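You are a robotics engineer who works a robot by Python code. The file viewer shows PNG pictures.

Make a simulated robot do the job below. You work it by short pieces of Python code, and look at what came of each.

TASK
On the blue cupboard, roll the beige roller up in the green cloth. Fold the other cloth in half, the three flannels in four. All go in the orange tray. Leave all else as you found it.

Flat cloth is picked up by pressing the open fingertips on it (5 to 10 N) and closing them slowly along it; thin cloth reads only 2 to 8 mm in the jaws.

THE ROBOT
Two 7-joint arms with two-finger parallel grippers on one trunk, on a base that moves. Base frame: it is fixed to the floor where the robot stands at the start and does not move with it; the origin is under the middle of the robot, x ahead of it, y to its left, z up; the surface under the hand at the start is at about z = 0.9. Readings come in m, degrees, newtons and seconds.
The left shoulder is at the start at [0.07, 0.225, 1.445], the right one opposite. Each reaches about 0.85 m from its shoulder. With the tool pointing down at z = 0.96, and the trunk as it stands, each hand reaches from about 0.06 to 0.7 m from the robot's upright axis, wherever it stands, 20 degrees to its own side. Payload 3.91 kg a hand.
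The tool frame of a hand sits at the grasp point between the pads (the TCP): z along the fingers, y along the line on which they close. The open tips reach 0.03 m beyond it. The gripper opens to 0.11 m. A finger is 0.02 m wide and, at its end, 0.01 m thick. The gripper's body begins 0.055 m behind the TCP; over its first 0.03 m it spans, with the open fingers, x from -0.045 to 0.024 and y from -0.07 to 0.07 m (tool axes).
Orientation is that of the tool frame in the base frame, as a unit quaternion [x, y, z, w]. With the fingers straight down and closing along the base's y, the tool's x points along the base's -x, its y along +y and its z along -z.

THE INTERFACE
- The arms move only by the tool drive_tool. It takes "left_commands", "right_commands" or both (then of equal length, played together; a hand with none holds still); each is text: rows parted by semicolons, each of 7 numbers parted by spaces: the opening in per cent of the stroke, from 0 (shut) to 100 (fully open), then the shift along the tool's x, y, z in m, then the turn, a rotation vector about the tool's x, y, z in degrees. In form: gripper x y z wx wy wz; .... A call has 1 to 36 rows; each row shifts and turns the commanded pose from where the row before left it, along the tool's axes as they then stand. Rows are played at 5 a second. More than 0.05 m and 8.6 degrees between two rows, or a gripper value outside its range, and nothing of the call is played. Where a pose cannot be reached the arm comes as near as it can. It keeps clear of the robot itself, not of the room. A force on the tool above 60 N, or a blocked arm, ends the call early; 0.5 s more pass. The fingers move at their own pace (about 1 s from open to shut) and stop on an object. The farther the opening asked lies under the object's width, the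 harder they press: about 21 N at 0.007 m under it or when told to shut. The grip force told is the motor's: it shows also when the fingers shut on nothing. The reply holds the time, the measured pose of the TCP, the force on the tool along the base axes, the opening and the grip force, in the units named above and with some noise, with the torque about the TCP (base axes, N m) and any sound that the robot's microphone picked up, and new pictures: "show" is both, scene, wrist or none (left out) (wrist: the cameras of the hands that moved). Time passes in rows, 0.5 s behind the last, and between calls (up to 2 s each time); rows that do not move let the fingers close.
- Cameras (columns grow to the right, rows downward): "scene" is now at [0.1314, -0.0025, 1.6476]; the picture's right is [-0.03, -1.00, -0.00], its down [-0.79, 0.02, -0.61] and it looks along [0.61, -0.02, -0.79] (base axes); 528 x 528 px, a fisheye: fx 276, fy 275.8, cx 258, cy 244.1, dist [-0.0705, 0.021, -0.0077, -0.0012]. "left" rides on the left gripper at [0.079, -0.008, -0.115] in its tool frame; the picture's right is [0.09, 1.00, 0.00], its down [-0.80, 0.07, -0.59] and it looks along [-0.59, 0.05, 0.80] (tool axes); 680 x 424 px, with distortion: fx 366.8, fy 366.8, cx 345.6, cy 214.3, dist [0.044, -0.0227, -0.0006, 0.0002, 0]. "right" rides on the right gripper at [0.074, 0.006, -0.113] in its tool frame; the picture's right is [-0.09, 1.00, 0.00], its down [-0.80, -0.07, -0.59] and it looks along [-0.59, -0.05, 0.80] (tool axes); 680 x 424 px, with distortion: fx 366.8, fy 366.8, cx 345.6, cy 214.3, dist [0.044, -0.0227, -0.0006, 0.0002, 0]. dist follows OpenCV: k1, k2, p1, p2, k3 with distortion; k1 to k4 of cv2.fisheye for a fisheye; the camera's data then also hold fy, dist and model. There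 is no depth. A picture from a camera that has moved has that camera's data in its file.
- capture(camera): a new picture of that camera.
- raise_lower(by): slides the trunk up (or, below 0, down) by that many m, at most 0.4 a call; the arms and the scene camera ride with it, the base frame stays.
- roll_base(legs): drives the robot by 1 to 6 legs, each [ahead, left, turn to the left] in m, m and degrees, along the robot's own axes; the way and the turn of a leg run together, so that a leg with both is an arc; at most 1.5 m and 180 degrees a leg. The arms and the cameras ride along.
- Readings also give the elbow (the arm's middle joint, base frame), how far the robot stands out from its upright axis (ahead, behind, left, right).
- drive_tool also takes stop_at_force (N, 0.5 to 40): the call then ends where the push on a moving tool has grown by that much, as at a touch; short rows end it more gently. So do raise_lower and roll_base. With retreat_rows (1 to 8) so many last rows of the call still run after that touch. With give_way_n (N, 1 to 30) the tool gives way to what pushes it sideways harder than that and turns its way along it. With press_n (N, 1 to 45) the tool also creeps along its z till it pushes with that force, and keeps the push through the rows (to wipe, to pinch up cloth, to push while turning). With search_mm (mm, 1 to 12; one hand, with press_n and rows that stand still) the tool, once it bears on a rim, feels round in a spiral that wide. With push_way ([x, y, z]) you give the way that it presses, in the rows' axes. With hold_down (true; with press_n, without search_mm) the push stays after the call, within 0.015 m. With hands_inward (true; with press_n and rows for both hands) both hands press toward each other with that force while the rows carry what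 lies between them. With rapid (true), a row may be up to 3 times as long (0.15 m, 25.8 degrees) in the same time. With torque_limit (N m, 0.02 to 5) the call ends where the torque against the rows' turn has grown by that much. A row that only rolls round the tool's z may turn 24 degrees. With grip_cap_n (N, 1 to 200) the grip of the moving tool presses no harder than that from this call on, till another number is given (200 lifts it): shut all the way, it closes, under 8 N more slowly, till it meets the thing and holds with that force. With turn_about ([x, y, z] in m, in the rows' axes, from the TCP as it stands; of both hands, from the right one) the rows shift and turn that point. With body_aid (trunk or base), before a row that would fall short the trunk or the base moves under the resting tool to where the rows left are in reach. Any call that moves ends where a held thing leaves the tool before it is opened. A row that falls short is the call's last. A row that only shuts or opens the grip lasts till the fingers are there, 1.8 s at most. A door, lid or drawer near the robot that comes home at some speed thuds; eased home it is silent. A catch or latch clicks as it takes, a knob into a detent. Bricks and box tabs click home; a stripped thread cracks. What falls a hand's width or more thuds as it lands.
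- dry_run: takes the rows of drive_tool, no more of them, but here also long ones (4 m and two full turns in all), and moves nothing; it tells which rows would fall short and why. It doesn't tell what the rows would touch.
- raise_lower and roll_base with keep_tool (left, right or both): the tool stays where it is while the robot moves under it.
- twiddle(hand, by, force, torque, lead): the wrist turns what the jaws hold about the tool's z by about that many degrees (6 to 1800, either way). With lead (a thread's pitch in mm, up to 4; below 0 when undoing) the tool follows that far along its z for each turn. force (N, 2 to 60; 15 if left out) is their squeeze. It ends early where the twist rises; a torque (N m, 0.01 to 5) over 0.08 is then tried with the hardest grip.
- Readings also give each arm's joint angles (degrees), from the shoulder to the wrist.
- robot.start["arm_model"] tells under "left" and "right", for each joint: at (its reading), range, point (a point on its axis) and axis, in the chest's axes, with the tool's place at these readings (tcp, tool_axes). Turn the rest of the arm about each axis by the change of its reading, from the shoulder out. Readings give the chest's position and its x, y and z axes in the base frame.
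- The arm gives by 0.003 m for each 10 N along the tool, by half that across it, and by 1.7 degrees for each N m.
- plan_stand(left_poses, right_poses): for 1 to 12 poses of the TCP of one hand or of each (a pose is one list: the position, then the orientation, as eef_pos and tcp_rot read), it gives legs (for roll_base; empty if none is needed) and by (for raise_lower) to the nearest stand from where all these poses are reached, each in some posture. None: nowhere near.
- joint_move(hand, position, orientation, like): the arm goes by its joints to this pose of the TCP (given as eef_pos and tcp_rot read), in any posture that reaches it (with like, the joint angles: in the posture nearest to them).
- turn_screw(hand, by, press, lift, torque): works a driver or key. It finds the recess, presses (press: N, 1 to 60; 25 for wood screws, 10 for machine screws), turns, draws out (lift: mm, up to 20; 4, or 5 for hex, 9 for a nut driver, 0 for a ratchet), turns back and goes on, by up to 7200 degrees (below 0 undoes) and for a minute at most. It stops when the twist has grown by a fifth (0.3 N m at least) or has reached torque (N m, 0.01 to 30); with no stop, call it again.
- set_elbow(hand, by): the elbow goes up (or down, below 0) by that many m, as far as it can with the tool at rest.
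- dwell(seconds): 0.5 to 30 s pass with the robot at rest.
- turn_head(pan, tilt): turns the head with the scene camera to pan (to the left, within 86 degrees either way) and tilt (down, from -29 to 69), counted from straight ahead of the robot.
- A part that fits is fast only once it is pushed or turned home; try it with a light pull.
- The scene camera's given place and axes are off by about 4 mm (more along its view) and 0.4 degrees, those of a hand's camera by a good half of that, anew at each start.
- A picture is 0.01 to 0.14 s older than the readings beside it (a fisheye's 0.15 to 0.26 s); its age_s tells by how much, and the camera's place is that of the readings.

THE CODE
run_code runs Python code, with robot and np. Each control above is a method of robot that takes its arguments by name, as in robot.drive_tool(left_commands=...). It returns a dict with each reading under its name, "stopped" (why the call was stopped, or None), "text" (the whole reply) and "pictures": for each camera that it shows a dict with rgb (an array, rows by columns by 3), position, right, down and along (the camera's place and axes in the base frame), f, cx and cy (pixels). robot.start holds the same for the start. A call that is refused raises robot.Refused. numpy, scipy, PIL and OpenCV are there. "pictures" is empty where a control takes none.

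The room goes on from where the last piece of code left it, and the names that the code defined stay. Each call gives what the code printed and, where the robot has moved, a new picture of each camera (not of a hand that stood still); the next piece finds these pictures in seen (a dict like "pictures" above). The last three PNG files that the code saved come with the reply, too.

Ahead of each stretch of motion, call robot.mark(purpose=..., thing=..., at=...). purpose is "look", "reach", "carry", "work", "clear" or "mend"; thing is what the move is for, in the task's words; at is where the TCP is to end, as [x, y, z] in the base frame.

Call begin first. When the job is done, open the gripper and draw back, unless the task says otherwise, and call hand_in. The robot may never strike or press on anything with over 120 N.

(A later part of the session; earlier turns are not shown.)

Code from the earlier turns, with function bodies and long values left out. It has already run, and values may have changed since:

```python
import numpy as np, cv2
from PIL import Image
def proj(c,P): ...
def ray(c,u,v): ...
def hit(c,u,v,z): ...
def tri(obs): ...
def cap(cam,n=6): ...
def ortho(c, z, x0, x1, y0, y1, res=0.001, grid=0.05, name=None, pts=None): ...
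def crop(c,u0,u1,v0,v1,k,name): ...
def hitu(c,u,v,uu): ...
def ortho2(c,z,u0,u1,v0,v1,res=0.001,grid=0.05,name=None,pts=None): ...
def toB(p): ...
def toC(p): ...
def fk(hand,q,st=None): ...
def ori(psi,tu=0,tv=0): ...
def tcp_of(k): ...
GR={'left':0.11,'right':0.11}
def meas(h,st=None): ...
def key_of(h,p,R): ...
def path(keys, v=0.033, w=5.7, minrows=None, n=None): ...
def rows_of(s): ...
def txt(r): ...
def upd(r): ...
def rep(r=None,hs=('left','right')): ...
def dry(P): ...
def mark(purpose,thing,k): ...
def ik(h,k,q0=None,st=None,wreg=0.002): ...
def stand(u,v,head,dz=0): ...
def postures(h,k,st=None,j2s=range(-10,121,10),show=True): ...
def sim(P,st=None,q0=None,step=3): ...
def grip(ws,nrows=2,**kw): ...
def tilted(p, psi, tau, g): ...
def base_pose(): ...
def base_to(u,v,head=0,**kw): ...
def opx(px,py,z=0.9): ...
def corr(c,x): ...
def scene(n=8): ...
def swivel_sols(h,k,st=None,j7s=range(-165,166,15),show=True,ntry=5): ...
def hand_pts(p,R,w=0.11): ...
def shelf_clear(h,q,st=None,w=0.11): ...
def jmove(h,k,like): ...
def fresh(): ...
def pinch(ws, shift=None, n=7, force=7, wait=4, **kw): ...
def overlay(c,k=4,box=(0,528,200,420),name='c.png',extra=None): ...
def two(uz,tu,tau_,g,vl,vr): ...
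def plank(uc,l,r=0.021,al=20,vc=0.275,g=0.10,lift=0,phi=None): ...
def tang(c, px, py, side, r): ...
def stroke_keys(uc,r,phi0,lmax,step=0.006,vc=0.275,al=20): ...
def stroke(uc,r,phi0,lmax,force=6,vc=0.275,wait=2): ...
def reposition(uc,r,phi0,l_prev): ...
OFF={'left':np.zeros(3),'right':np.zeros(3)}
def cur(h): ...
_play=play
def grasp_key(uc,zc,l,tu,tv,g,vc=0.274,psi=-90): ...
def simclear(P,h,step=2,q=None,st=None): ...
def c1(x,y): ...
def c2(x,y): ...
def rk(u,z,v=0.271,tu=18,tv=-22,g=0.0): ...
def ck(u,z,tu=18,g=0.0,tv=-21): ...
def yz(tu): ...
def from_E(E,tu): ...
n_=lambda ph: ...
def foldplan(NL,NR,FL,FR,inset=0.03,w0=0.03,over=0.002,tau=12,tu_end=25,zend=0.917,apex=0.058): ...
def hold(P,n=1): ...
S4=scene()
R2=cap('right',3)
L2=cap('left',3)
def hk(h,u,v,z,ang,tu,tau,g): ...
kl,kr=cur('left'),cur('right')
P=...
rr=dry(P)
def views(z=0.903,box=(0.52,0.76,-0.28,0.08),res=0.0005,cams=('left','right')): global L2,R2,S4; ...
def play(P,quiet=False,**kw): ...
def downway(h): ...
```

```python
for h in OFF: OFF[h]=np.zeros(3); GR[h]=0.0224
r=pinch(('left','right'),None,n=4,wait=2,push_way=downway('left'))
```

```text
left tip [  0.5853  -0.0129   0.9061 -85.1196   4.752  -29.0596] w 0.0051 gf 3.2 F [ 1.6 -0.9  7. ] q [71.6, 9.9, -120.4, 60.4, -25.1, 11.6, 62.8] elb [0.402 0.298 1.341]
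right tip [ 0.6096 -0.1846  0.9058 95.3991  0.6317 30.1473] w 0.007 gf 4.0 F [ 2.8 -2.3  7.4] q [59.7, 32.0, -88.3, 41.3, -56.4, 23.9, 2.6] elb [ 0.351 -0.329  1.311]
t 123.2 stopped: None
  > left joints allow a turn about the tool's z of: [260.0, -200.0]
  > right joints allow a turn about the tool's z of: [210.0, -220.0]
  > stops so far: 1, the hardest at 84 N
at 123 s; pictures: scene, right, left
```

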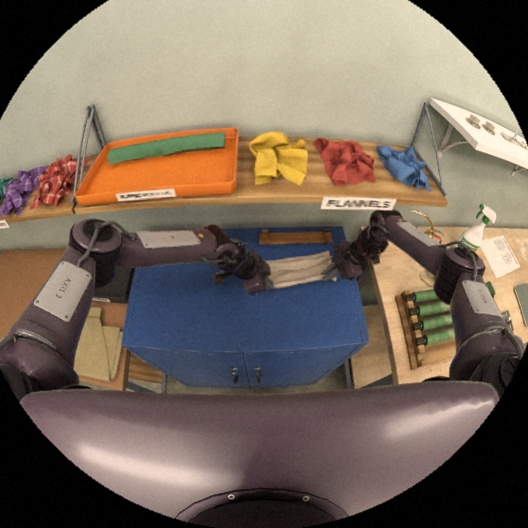

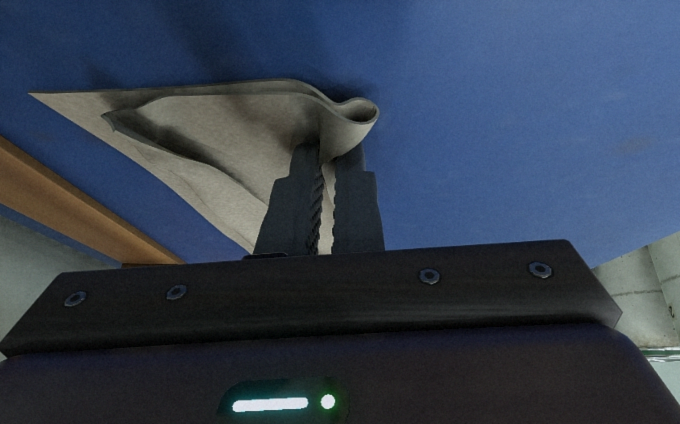

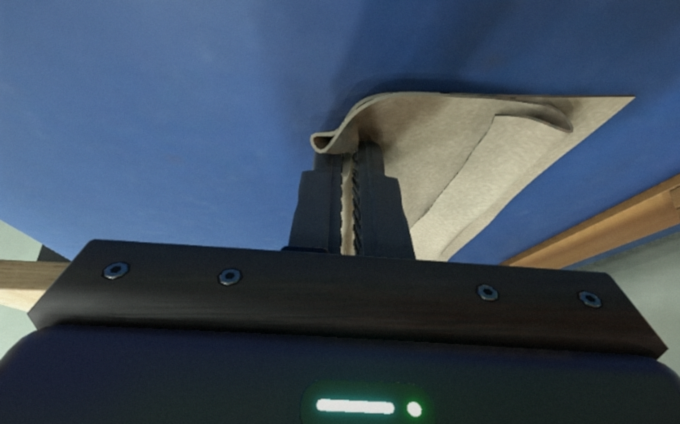

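```python
def pair(u,v,z,ang,half,tu,tau,g=0.0):
    a=np.radians(ang); e2=np.array([-np.sin(a),np.cos(a)]); c=np.array([u,v])
    return hk('left',*(c+half*e2),z,ang,tu,tau,g),hk('right',*(c-half*e2),z,ang,tu,tau,g)
def pp(ks,**kw): return path({'left':[k[0] for k in ks],'right':[k[1] for k in ks]},**kw)
HB=0.0868
ks=[pair(0.585,-0.099,0.918,7,HB,6,29),pair(0.54,-0.09,0.97,5,HB,12,29),pair(0.495,-0.05,1.07,2,HB,14,29),pair(0.48,0.02,1.17,0,HB,14,29)]
P=hold(pp(ks,v=[0.012,0.025,0.03,0.03]),2); rr=dry(P)
for h in P: simclear(P,h,2)
mark('carry','folded beige cloth',pair(0.635,0.215,1.285,0,HB,14,29)[0])
if 'every row' in rr['text']: r=play(P)
S4=scene(); crop(S4,180,360,180,330,8,'c2.png');
```

```text
15 rows: every row is in reach
[  0.585  -0.013   0.902 -85.12    4.752 -29.06 ] [  71.    9. -121.   58.  -25.   13.   63.] 0.0 j5 [0.55 0.12 1.16] elb [0.4  0.29 1.34] clr 0.045 low 0.897 far 0.651
[  0.585  -0.013   0.902 -85.12    4.752 -29.06 ] [  71.    9. -121.   58.  -25.   13.   63.] 0.0 j5 [0.55 0.12 1.16] elb [0.4  0.29 1.34] clr 0.045 low 0.897 far 0.651
[  0.573  -0.013   0.919 -83.006   9.742 -28.037] [  73.   13. -120.   70.  -24.    2.   65.] 0.0 j5 [0.52 0.12 1.18] elb [0.4  0.32 1.35] clr 0.044 low 0.914 far 0.632
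[  0.544  -0.007   0.953 -84.304  13.747 -27.862] [  77.   20. -120.   86.  -23.   -9.   66.] 0.0 j5 [0.49 0.13 1.2 ] elb [0.4  0.35 1.37] clr 0.054 low 0.946 far 0.595
[  0.518   0.004   0.996 -85.885  14.736 -27.943] [  82.   26. -120.   99.  -26.  -14.   68.] 0.0 j5 [0.46 0.15 1.25] elb [0.4  0.38 1.4 ] clr 0.068 low 0.99 far 0.566
[  0.497   0.026   1.049 -87.447  14.979 -28.346] [  89.   34. -119.  111.  -30.  -16.   69.] 0.0 j5 [0.44 0.17 1.3 ] elb [0.38 0.42 1.43] clr 0.076 low 1.041 far 0.544
[  0.487   0.056   1.102 -88.698  14.831 -28.665] [  97.   43. -118.  120.  -35.  -12.   70.] 0.0 j5 [0.43 0.2  1.35] elb [0.35 0.45 1.46] clr 0.067 low 1.095 far 0.535
[  0.481   0.096   1.156 -89.732  14.188 -28.931] [ 105.   53. -116.  126.  -42.   -5.   70.] 0.0 j5 [0.42 0.24 1.41] elb [0.31 0.49 1.49] clr 0.062 low 1.149 far 0.531
[  0.48    0.107   1.17  -90.     14.    -29.   ] [ 107.   56. -115.  128.  -43.   -2.   70.] 0.0 j5 [0.41 0.25 1.42] elb [0.3  0.5  1.49] clr 0.062 low 1.163 far 0.53
[ 0.61  -0.184  0.902 95.399  0.632 30.147] [ 60.  29. -90.  37. -56.  26.   2.] 0.0 j5 [ 0.6  -0.3   1.17] elb [ 0.36 -0.32  1.31] clr 0.021 low 0.896 far 0.681
[ 0.61  -0.184  0.902 95.399  0.632 30.147] [ 60.  29. -90.  37. -56.  26.   2.] 0.0 j5 [ 0.6  -0.3   1.17] elb [ 0.36 -0.32  1.31] clr 0.021 low 0.896 far 0.681
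[ 0.594 -0.185  0.919 96.994  2.596 29.517] [ 58.  39. -86.  54. -54.  18.   5.] 0.0 j5 [ 0.58 -0.31  1.18] elb [ 0.33 -0.36  1.32] clr 0.017 low 0.914 far 0.663
[ 0.561 -0.18   0.953 95.696  7.713 29.853] [ 54.  53. -81.  78. -48.  10.  13.] 0.0 j5 [ 0.52 -0.32  1.21] elb [ 0.28 -0.41  1.33] clr 0.034 low 0.946 far 0.622
[ 0.531 -0.169  0.996 94.115 10.83  29.868] [ 52.  63. -78.  95. -46.   4.  20.] 0.0 j5 [ 0.48 -0.31  1.25] elb [ 0.25 -0.44  1.35] clr 0.056 low 0.989 far 0.587
[ 0.505 -0.147  1.049 92.553 12.555 29.584] [ 54.  69. -76. 110. -48.  -0.  29.] 0.0 j5 [ 0.44 -0.29  1.3 ] elb [ 0.22 -0.46  1.37] clr 0.069 low 1.041 far 0.558
[ 0.491 -0.117  1.102 91.302 13.388 29.321] [ 58.  70. -72. 119. -53.  -3.  40.] 0.0 j5 [ 0.43 -0.26  1.35] elb [ 0.23 -0.46  1.39] clr 0.064 low 1.095 far 0.542
[ 0.482 -0.078  1.156 90.268 13.879 29.067] [ 64.  66. -69. 125. -62.  -5.  53.] 0.0 j5 [ 0.42 -0.22  1.4 ] elb [ 0.25 -0.45  1.39] clr 0.061 low 1.149 far 0.532
[ 0.48  -0.067  1.17  90.    14.    29.   ] [ 66.  64. -68. 127. -64.  -5.  57.] 0.0 j5 [ 0.42 -0.21  1.42] elb [ 0.26 -0.45  1.39] clr 0.062 low 1.163 far 0.53
left tip [  0.4808   0.106    1.1724 -89.8807  13.4544 -28.6109] w 0.0027 gf 20.9 F [ 0.6 -2.   0.5] q [107.6, 55.7, -114.5, 128.4, -44.7, -1.9, 70.8] elb [0.301 0.502 1.492]
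right tip [ 0.4785 -0.0637  1.1686 90.0296 13.4256 28.1941] w 0.0027 gf 21.1 F [ 2.2 -1.7 -5.2] q [63.4, 62.7, -64.6, 127.5, -66.8, -6.5, 58.4] elb [ 0.263 -0.445  1.383]
t 127.1 stopped: None
  > left joints allow a turn about the tool's z of: [250.0, -100.0]
  > right joints allow a turn about the tool's z of: [110.0, -230.0]
  > stops so far: 1, the hardest at 84 N
at 127 s; pictures: scene, right, left, c2.png
```

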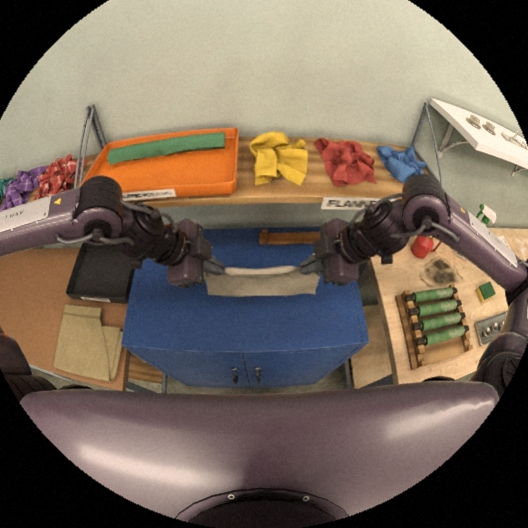

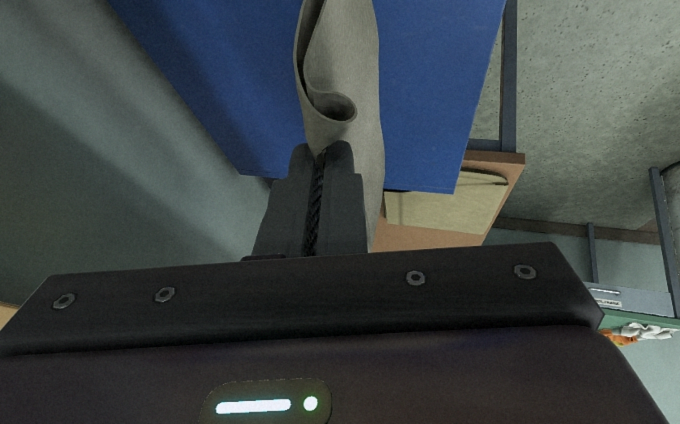

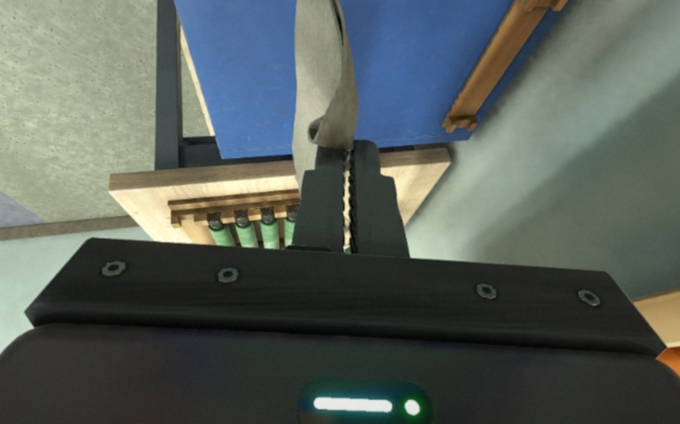

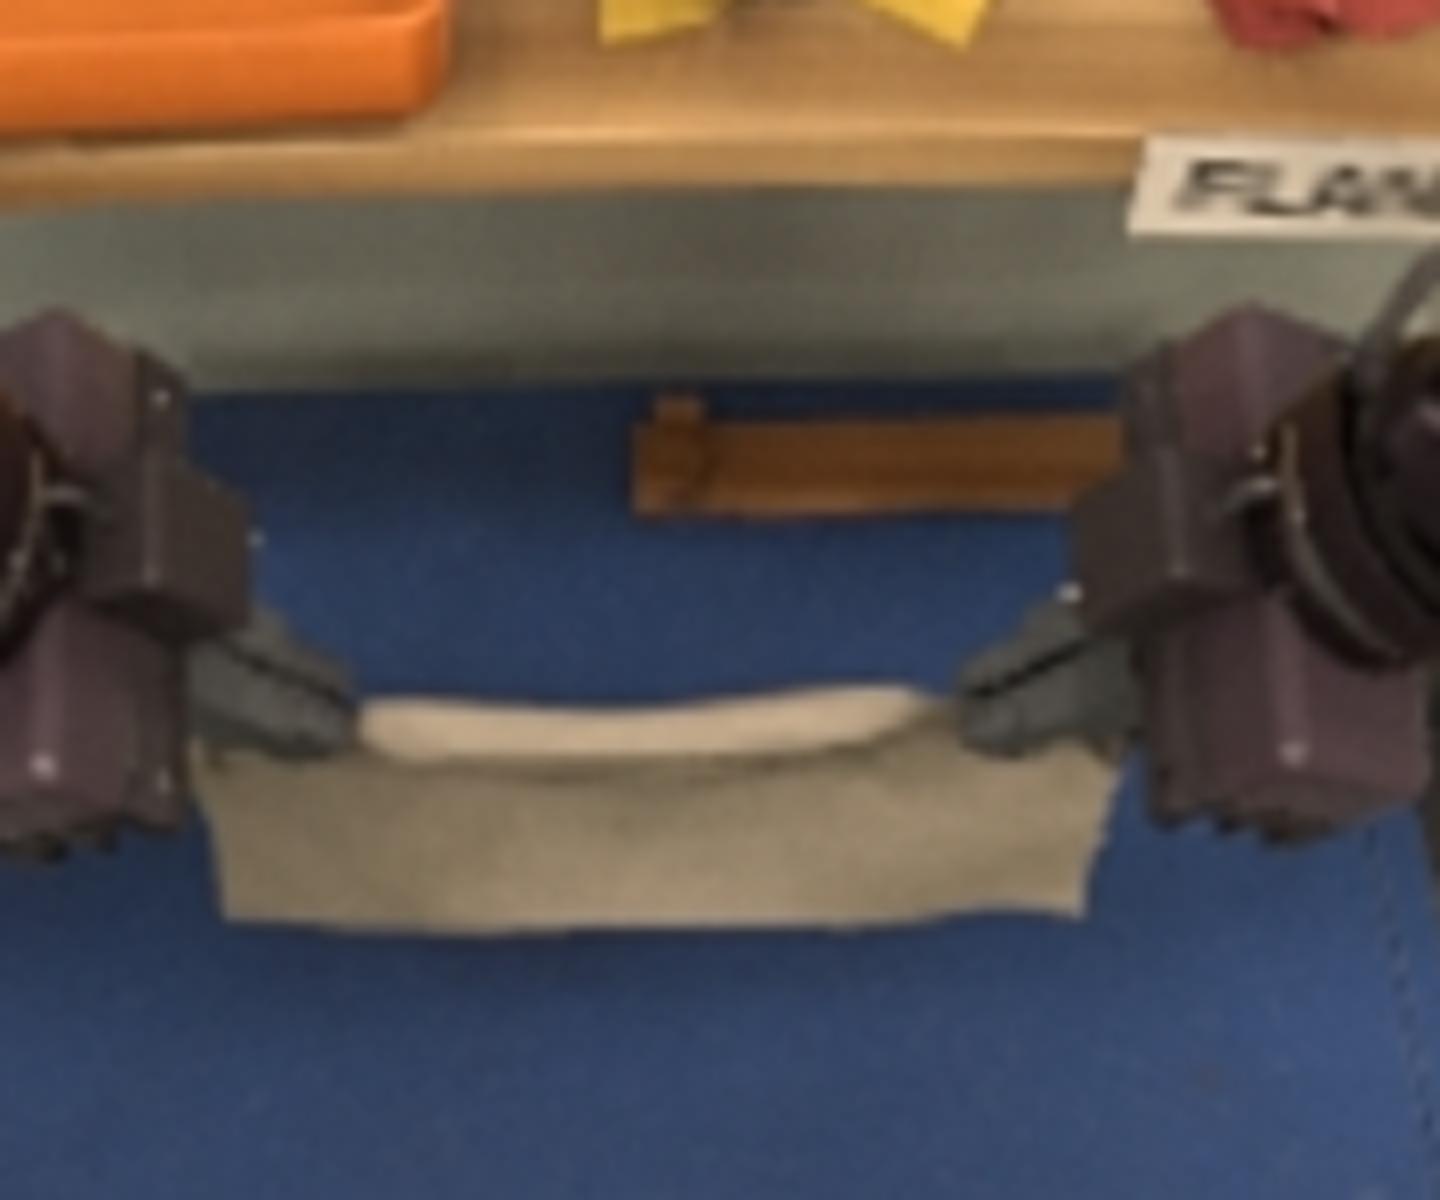

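```python
ks=[pair(0.485,0.11,1.34,0,HB,15,29),pair(0.53,0.18,1.44,0,HB,18,29),pair(0.66,0.21,1.45,0,HB,22,29),pair(0.755,0.213,1.43,0,HB,25,29)]
P=pp(ks,v=[0.036,0.033,0.03,0.022]); rr=dry(P)
for h in P: simclear(P,h,3)
if 'every row' in rr['text']: r=play(P)
S4=scene(); crop(S4,70,290,60,215,7,'c2.png');
```

```text
19 rows: every row is in reach
[  0.481   0.106   1.172 -89.881  13.454 -28.611] [ 107.   55. -115.  127.  -44.   -2.   71.] 0.0 j5 [0.42 0.25 1.42] elb [0.3  0.5  1.49] clr 0.061 low 1.165 far 0.531
[  0.482   0.149   1.255 -89.953  14.09  -28.848] [ 119.   65. -109.  130.  -55.   12.   71.] 0.0 j5 [0.4  0.28 1.5 ] elb [0.25 0.53 1.51] clr 0.091 low 1.247 far 0.532
[  0.486   0.203   1.351 -90.     15.174 -29.   ] [ 131.   72. -103.  125.  -68.   28.   66.] 0.0 j5 [0.38 0.33 1.59] elb [0.21 0.54 1.52] clr 0.128 low 1.343 far 0.534
[  0.518   0.258   1.432 -90.     17.384 -29.   ] [ 138.   68. -101.  109.  -80.   36.   53.] 0.0 j5 [0.4  0.37 1.67] elb [0.21 0.54 1.54] clr 0.179 low 1.425 far 0.563
[  0.588   0.286   1.447 -90.     19.955 -29.   ] [ 136.   60. -105.   92.  -79.   36.   42.] 0.0 j5 [0.47 0.39 1.68] elb [0.24 0.52 1.56] clr 0.177 low 1.439 far 0.628
[  0.675   0.297   1.449 -90.     22.464 -29.   ] [ 131.   48. -110.   70.  -74.   39.   33.] 0.0 j5 [0.55 0.39 1.68] elb [0.29 0.47 1.58] clr 0.178 low 1.441 far 0.711
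[  0.744   0.3     1.433 -90.     24.643 -29.   ] [ 125.   36. -115.   52.  -67.   44.   28.] 0.0 j5 [0.61 0.39 1.66] elb [0.34 0.43 1.58] clr 0.162 low 1.425 far 0.776
[  0.755   0.3     1.43  -90.     25.    -29.   ] [ 123.   34. -116.   48.  -66.   45.   28.] 0.0 j5 [0.62 0.38 1.66] elb [0.34 0.42 1.58] clr 0.158 low 1.421 far 0.787
[ 0.478 -0.064  1.169 90.03  13.426 28.194] [ 63.  62. -65. 126. -67.  -6.  58.] 0.0 j5 [ 0.42 -0.21  1.42] elb [ 0.26 -0.44  1.38] clr 0.063 low 1.162 far 0.529
[ 0.481 -0.023  1.253 90.012 14.075 28.685] [ 76.  52. -60. 127. -78.  -1.  72.] 0.0 j5 [ 0.41 -0.16  1.5 ] elb [ 0.31 -0.41  1.41] clr 0.091 low 1.246 far 0.53
[ 0.486  0.03   1.351 90.    15.176 29.   ] [ 94.  40. -62. 120. -84.   7.  84.] 0.0 j5 [ 0.4  -0.11  1.6 ] elb [ 0.36 -0.36  1.47] clr 0.128 low 1.343 far 0.534
[ 0.518  0.084  1.432 90.    17.385 29.   ] [109.  27. -68. 102. -84.  12.  84.] 0.0 j5 [ 0.42 -0.05  1.67] elb [ 0.38 -0.31  1.54] clr 0.179 low 1.425 far 0.563
[ 0.588  0.112  1.447 90.    19.955 29.   ] [112.  18. -73.  84. -81.  10.  74.] 0.0 j5 [ 0.48 -0.02  1.68] elb [ 0.39 -0.26  1.56] clr 0.177 low 1.439 far 0.628
[ 0.675  0.124  1.449 90.    22.464 29.   ] [114.   9. -80.  61. -76.  12.  59.] 0.0 j5 [ 0.55 -0.01  1.68] elb [ 0.39 -0.21  1.57] clr 0.178 low 1.441 far 0.711
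[ 0.744  0.126  1.433 90.    24.643 29.   ] [114.  -2. -89.  37. -70.  19.  48.] 0.0 j5 [0.61 0.01 1.66] elb [ 0.4  -0.16  1.57] clr 0.162 low 1.425 far 0.776
[ 0.755  0.126  1.43  90.    25.    29.   ] [114.  -5. -92.  32. -69.  22.  46.] 0.0 j5 [0.62 0.01 1.66] elb [ 0.39 -0.14  1.56] clr 0.158 low 1.421 far 0.787
left tip [  0.7544   0.2987   1.4304 -90.2404  25.186  -29.1719] w 0.0027 gf 20.7 F [ 0.4 -2.3 -1.2] q [126.4, 36.6, -118.5, 54.1, -62.5, 45.2, 31.9] elb [0.331 0.428 1.586]
right tip [ 0.7566  0.1271  1.4313 90.1022 24.9723 29.1149] w 0.0027 gf 20.9 F [ 2.9 -3.  -4.5] q [117.8, -0.5, -101.1, 41.9, -61.2, 28.2, 56.7] elb [ 0.389 -0.164  1.581]
t 132.2 stopped: None
  > left joints allow a turn about the tool's z of: [230.0, -160.0]
  > right joints allow a turn about the tool's z of: [150.0, -270.0]
  > stops so far: 1, the hardest at 84 N
at 133 s; pictures: scene, right, left, c2.png
```

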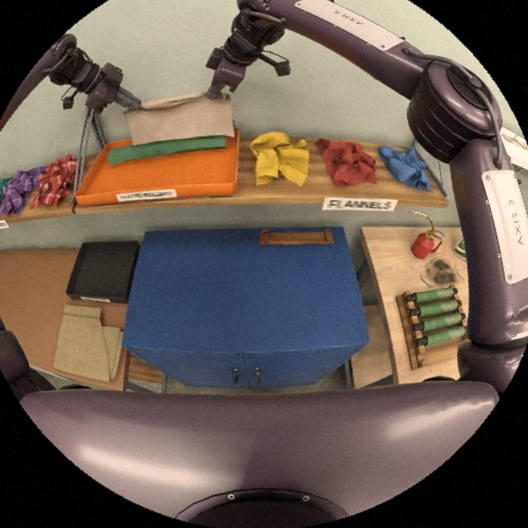

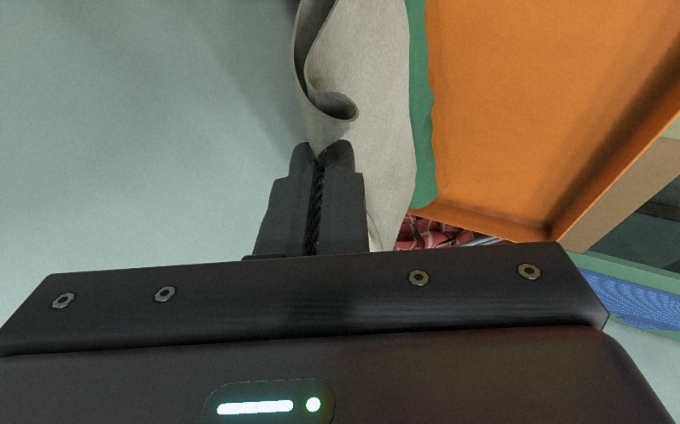

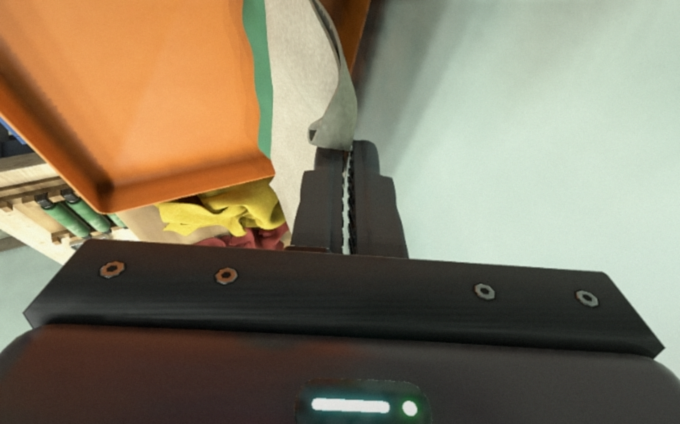

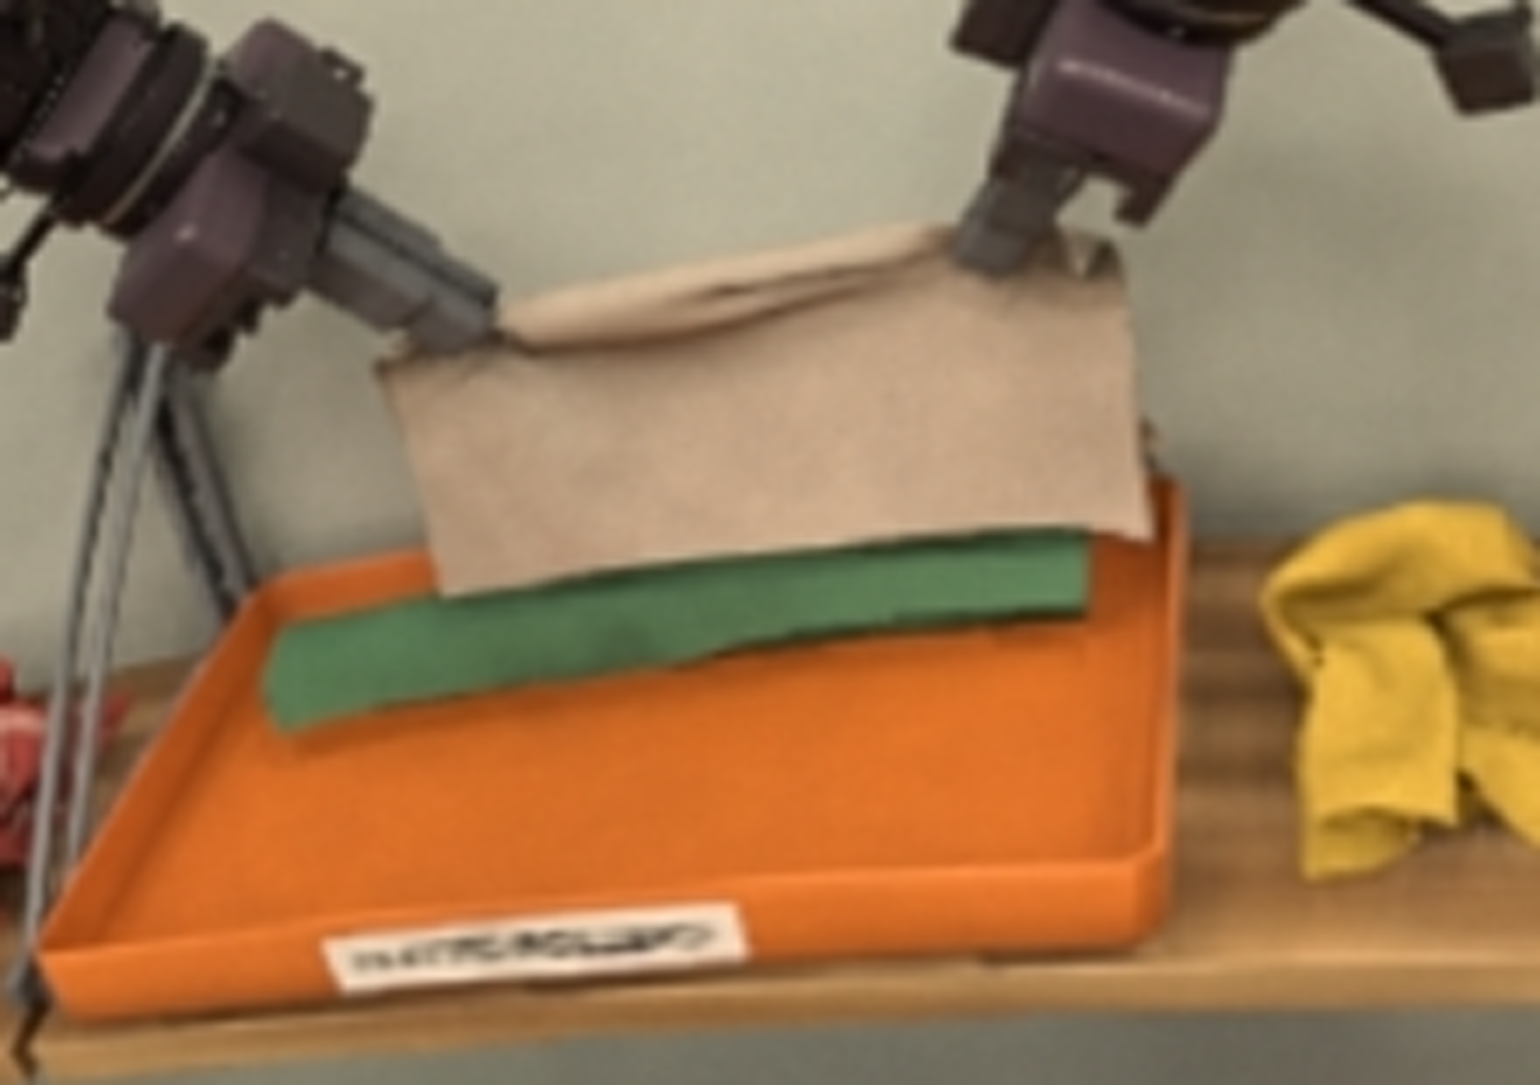

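```python
S4=scene(20); a=crop(S4,200,260,80,150,12,'c.png'); b=crop(S4,110,170,90,160,12,'c.png'); Image.fromarray(np.hstack([b,a])).save('c.png')
for x,y in((443,598),(800,548),(1150,540),(1150,428),(378,368),(1112,243)): print(toC(hitu(S4,70+x/7-.5,60+y/7-.5,0.757)))
R2=cap('right',4); L2=cap('left',4)
a=crop(L2,220,420,0,260,4,'c2.png'); b=crop(R2,260,460,0,260,4,'c2.png'); Image.fromarray(np.hstack([a,b])).save('c2.png')
```

```text
[0.757  0.3335 1.3167]
[0.757  0.1953 1.3186]
[0.757  0.0748 1.3122]
[0.757  0.0728 1.3566]
[0.757  0.3337 1.4156]
[0.757  0.0817 1.426 ]
at 133 s; pictures: c.png, c2.png
```

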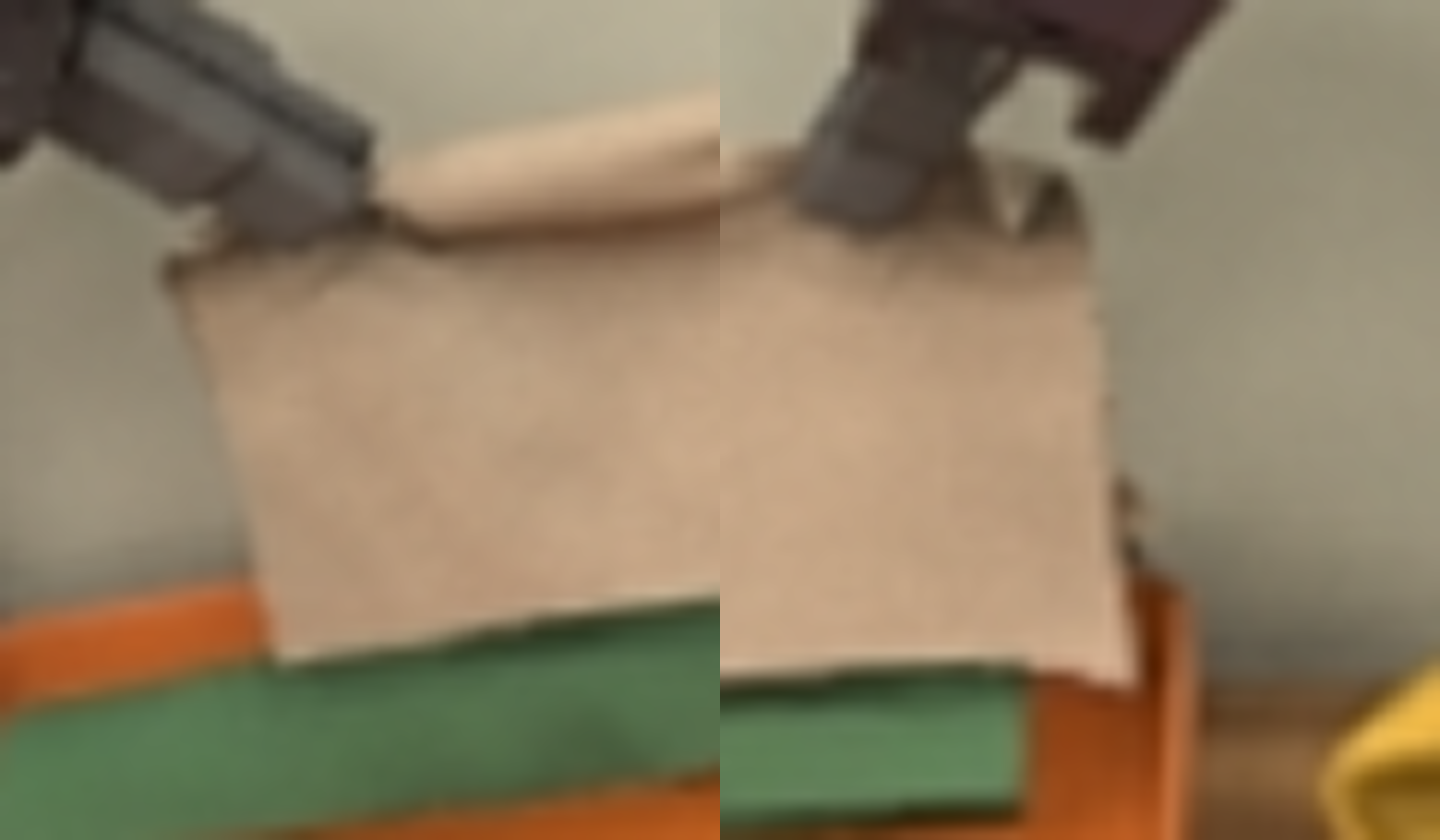

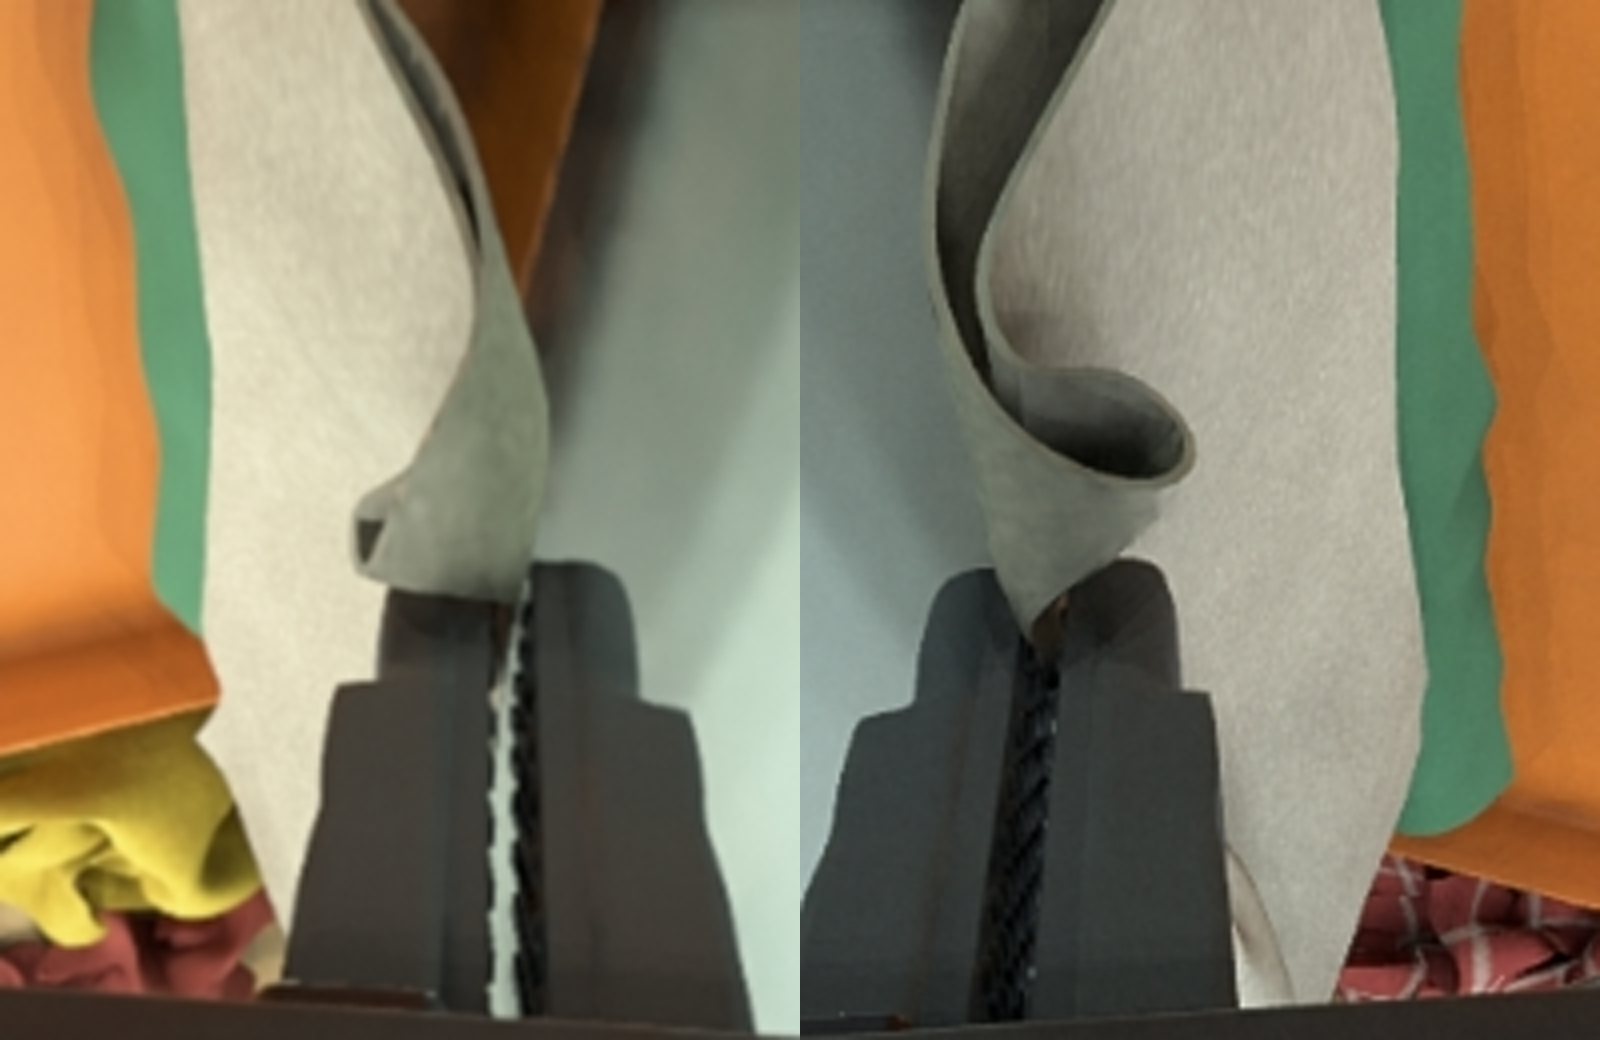

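```python
ks=[pair(0.757,0.228,1.395,0,HB,24,29),pair(0.735,0.233,1.365,0,HB,22,29),pair(0.69,0.234,1.325,0,HB,17,29),pair(0.655,0.234,1.298,0,HB,13,29),pair(0.638,0.234,1.284,0,HB,12,29)]
P=pp(ks,v=0.015); rr=dry(P)
if 'every row' in rr['text']: r=play(P)
S4=scene(); crop(S4,70,290,60,215,7,'c2.png');
```

```text
14 rows: every row is in reach
left tip [  0.6371   0.3201   1.2848 -89.8807  11.9528 -29.0145] w 0.0027 gf 21.4 F [ 0.9 -2.   1.6] q [121.8, 57.9, -118.2, 83.8, -64.2, 36.5, 34.2] elb [0.277 0.508 1.528]
right tip [ 0.6364  0.1447  1.2842 89.7833 12.3239 29.1564] w 0.0027 gf 21.1 F [ 2.2 -1.2 -3.7] q [104.8, 13.9, -94.1, 77.8, -59.8, 13.9, 71.2] elb [ 0.408 -0.24   1.518]
t 136.6 stopped: None
  > left joints allow a turn about the tool's z of: [210.0, -140.0]
  > right joints allow a turn about the tool's z of: [110.0, -280.0]
  > stops so far: 1, the hardest at 84 N
at 137 s; pictures: scene, right, left, c2.png
```

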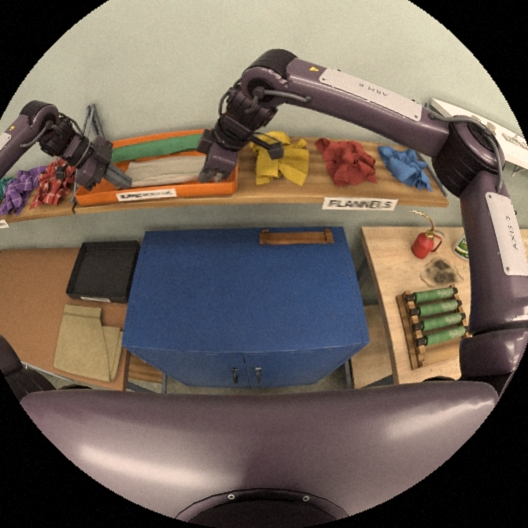

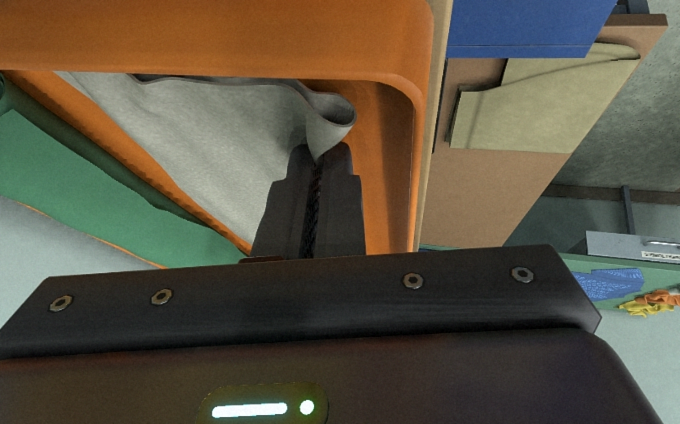

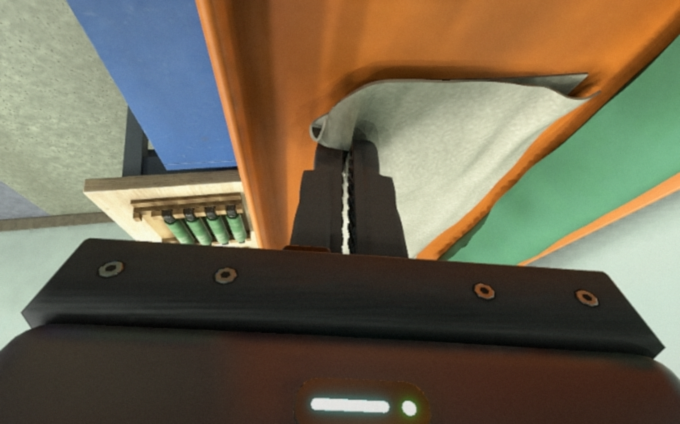

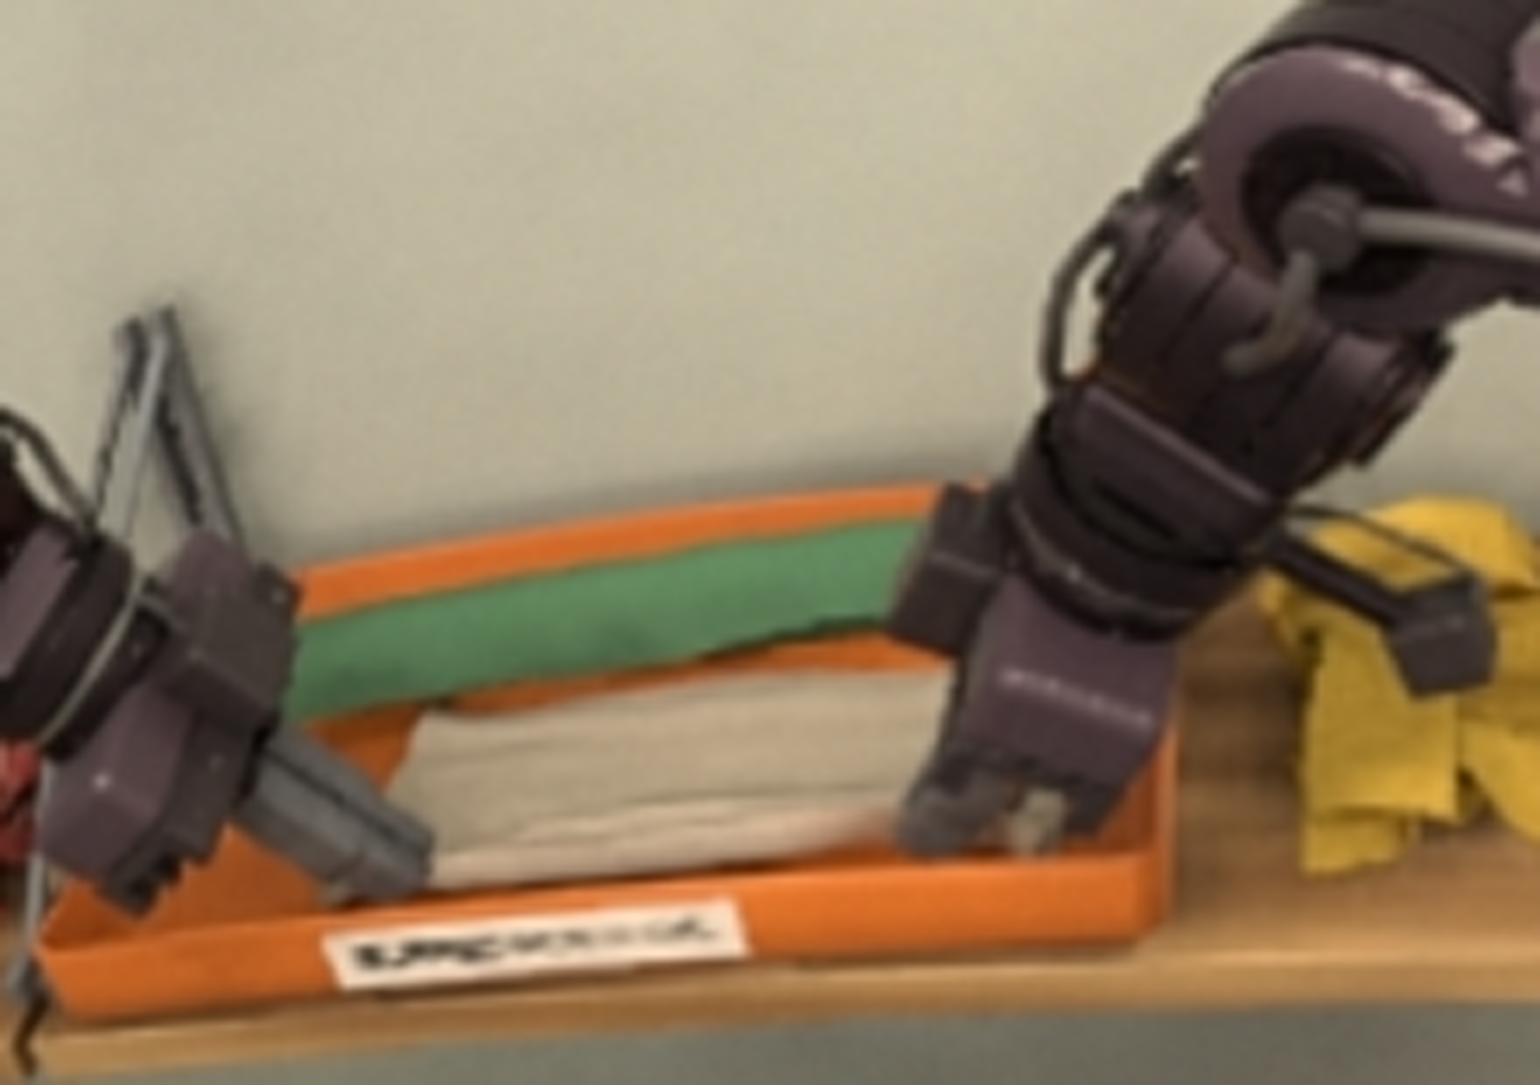

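```python
ks=[pair(0.638,0.2325,1.286,0,HB,12,29,0.018),pair(0.630,0.2325,1.312,0,HB,12,28,0.018),pair(0.62,0.19,1.355,0,HB,12,23,0.025),pair(0.63,0.06,1.375,0,HB+0.003,10,14,0.03),pair(0.635,-0.02,1.37,0,0.09,10,10,0.03)]
P=pp(ks,v=[0.01,0.012,0.03,0.035,0.03],minrows=[3,0,0,0,0])
for h in P: P[h][1:4,6]=0.018
rr=dry(P)
mark('reach','yellow flannel',ks[-1][1])
if 'every row' in rr['text']: r=play(P)
views(1.275,(0.58,0.86,-0.16,0.12),0.0004)
```

```text
14 rows: every row is in reach
left tip [  0.635    0.0712   1.3695 -89.9546   9.9867 -10.0412] w 0.0298 gf 0.0 F [ 0.8 -0.1  0.4] q [130.8, 13.7, -115.2, 75.6, -70.6, 37.5, 65.0] elb [0.352 0.317 1.631]
right tip [ 0.6363 -0.1083  1.3691 90.3712  9.6219 10.2833] w 0.0292 gf 0.1 F [ 3.6 -2.4 -4.6] q [132.9, 28.4, -118.8, 80.7, -74.1, 36.7, 52.3] elb [ 0.328 -0.313  1.622]
t 141.3 stopped: None
  > left joints allow a turn about the tool's z of: [260.0, -110.0]
  > right joints allow a turn about the tool's z of: [120.0, -240.0]
  > stops so far: 1, the hardest at 84 N
at 141 s; pictures: scene, right, left, o1.png
```

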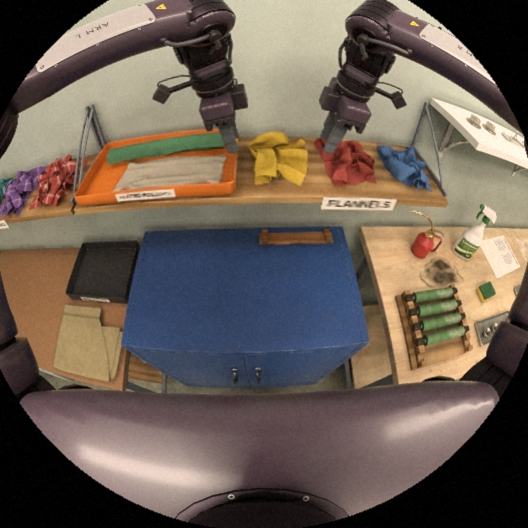

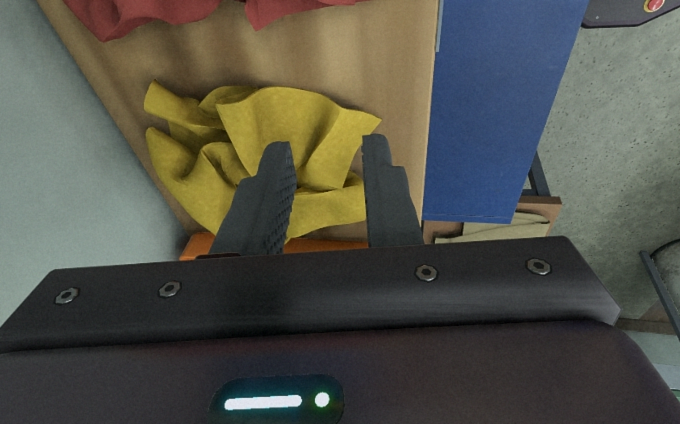

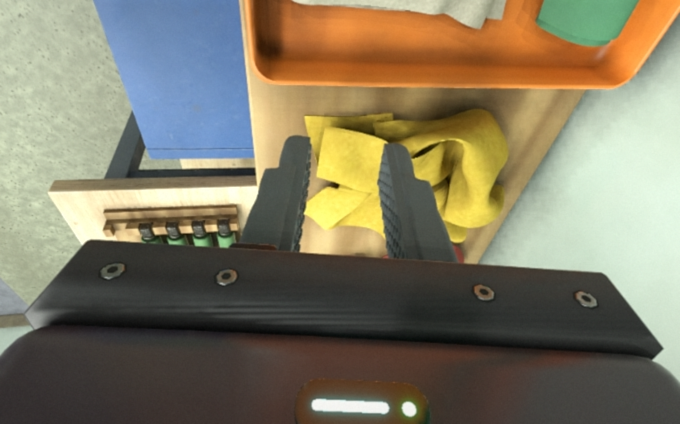

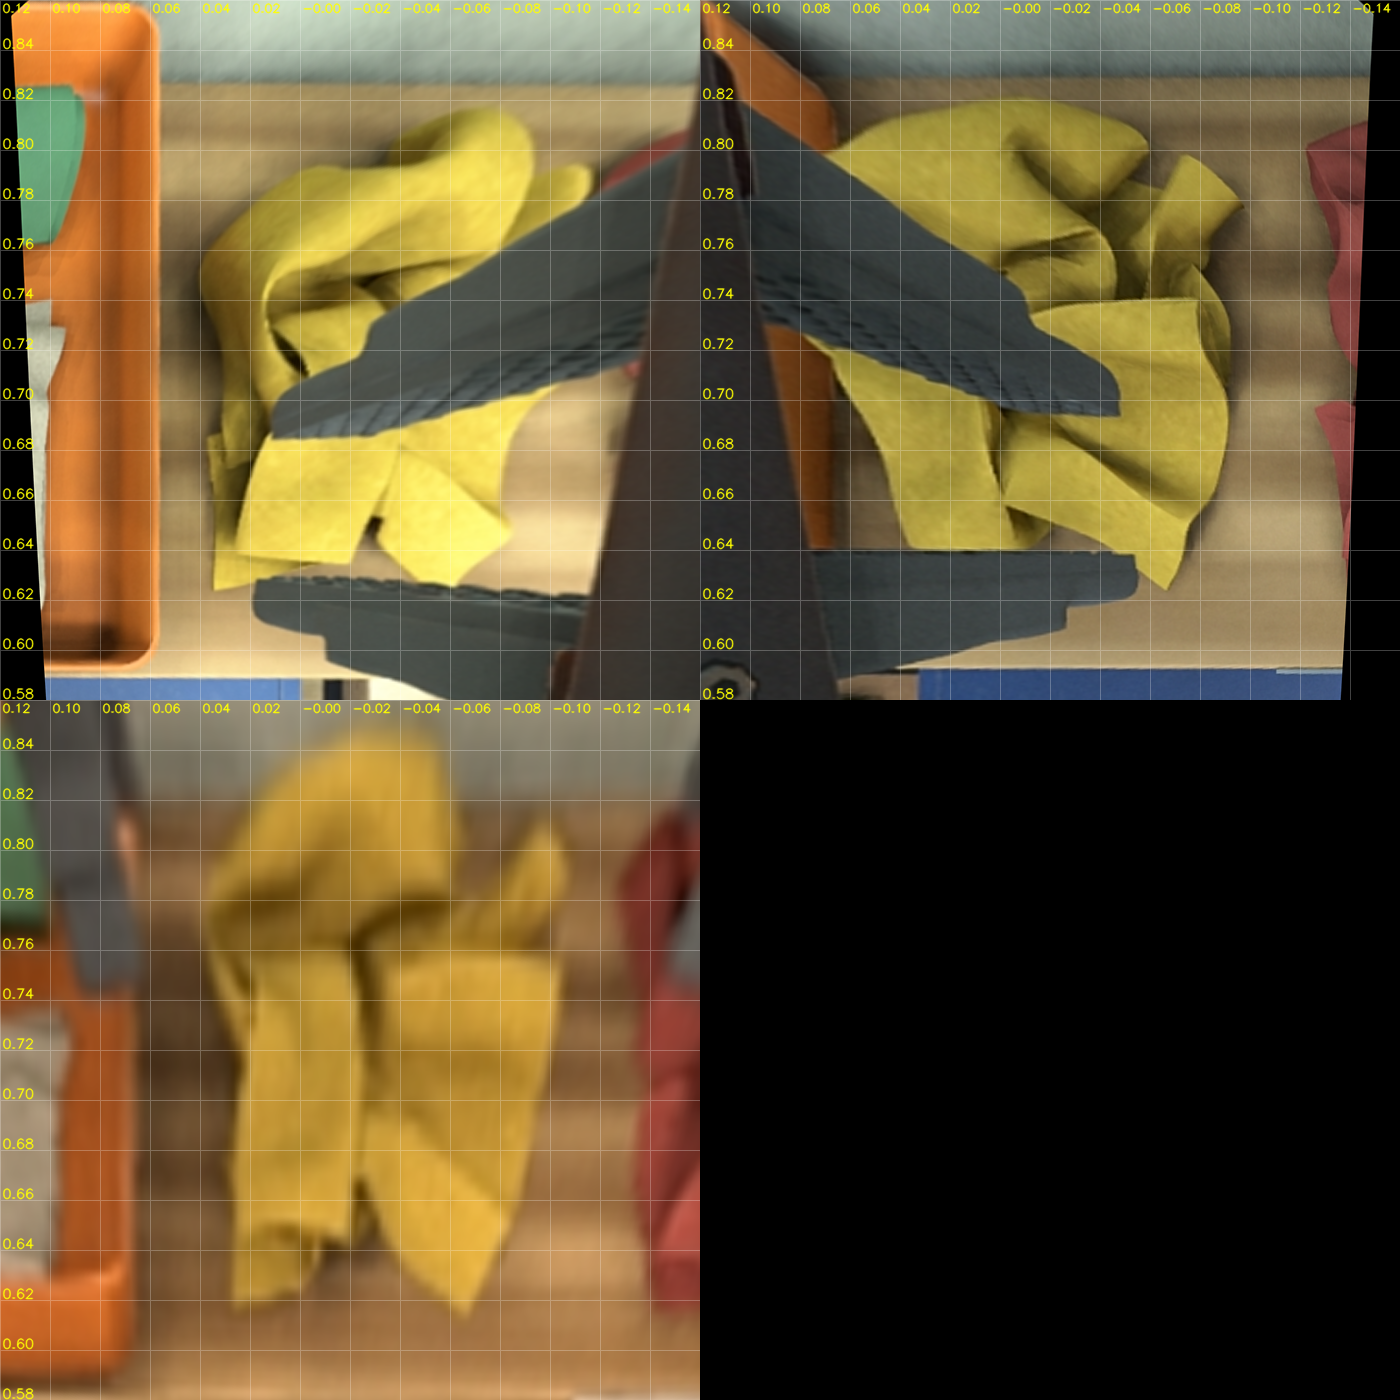

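```python
S4=scene(20); L2=cap('left',6); R2=cap('right',6)
crop(L2,290,520,95,255,7,'c.png'); crop(R2,130,400,65,255,6,'c2.png'); crop(S4,240,440,122,202,9,'c3.png');
```

```text
at 141 s; pictures: c.png, c2.png, c3.png
```

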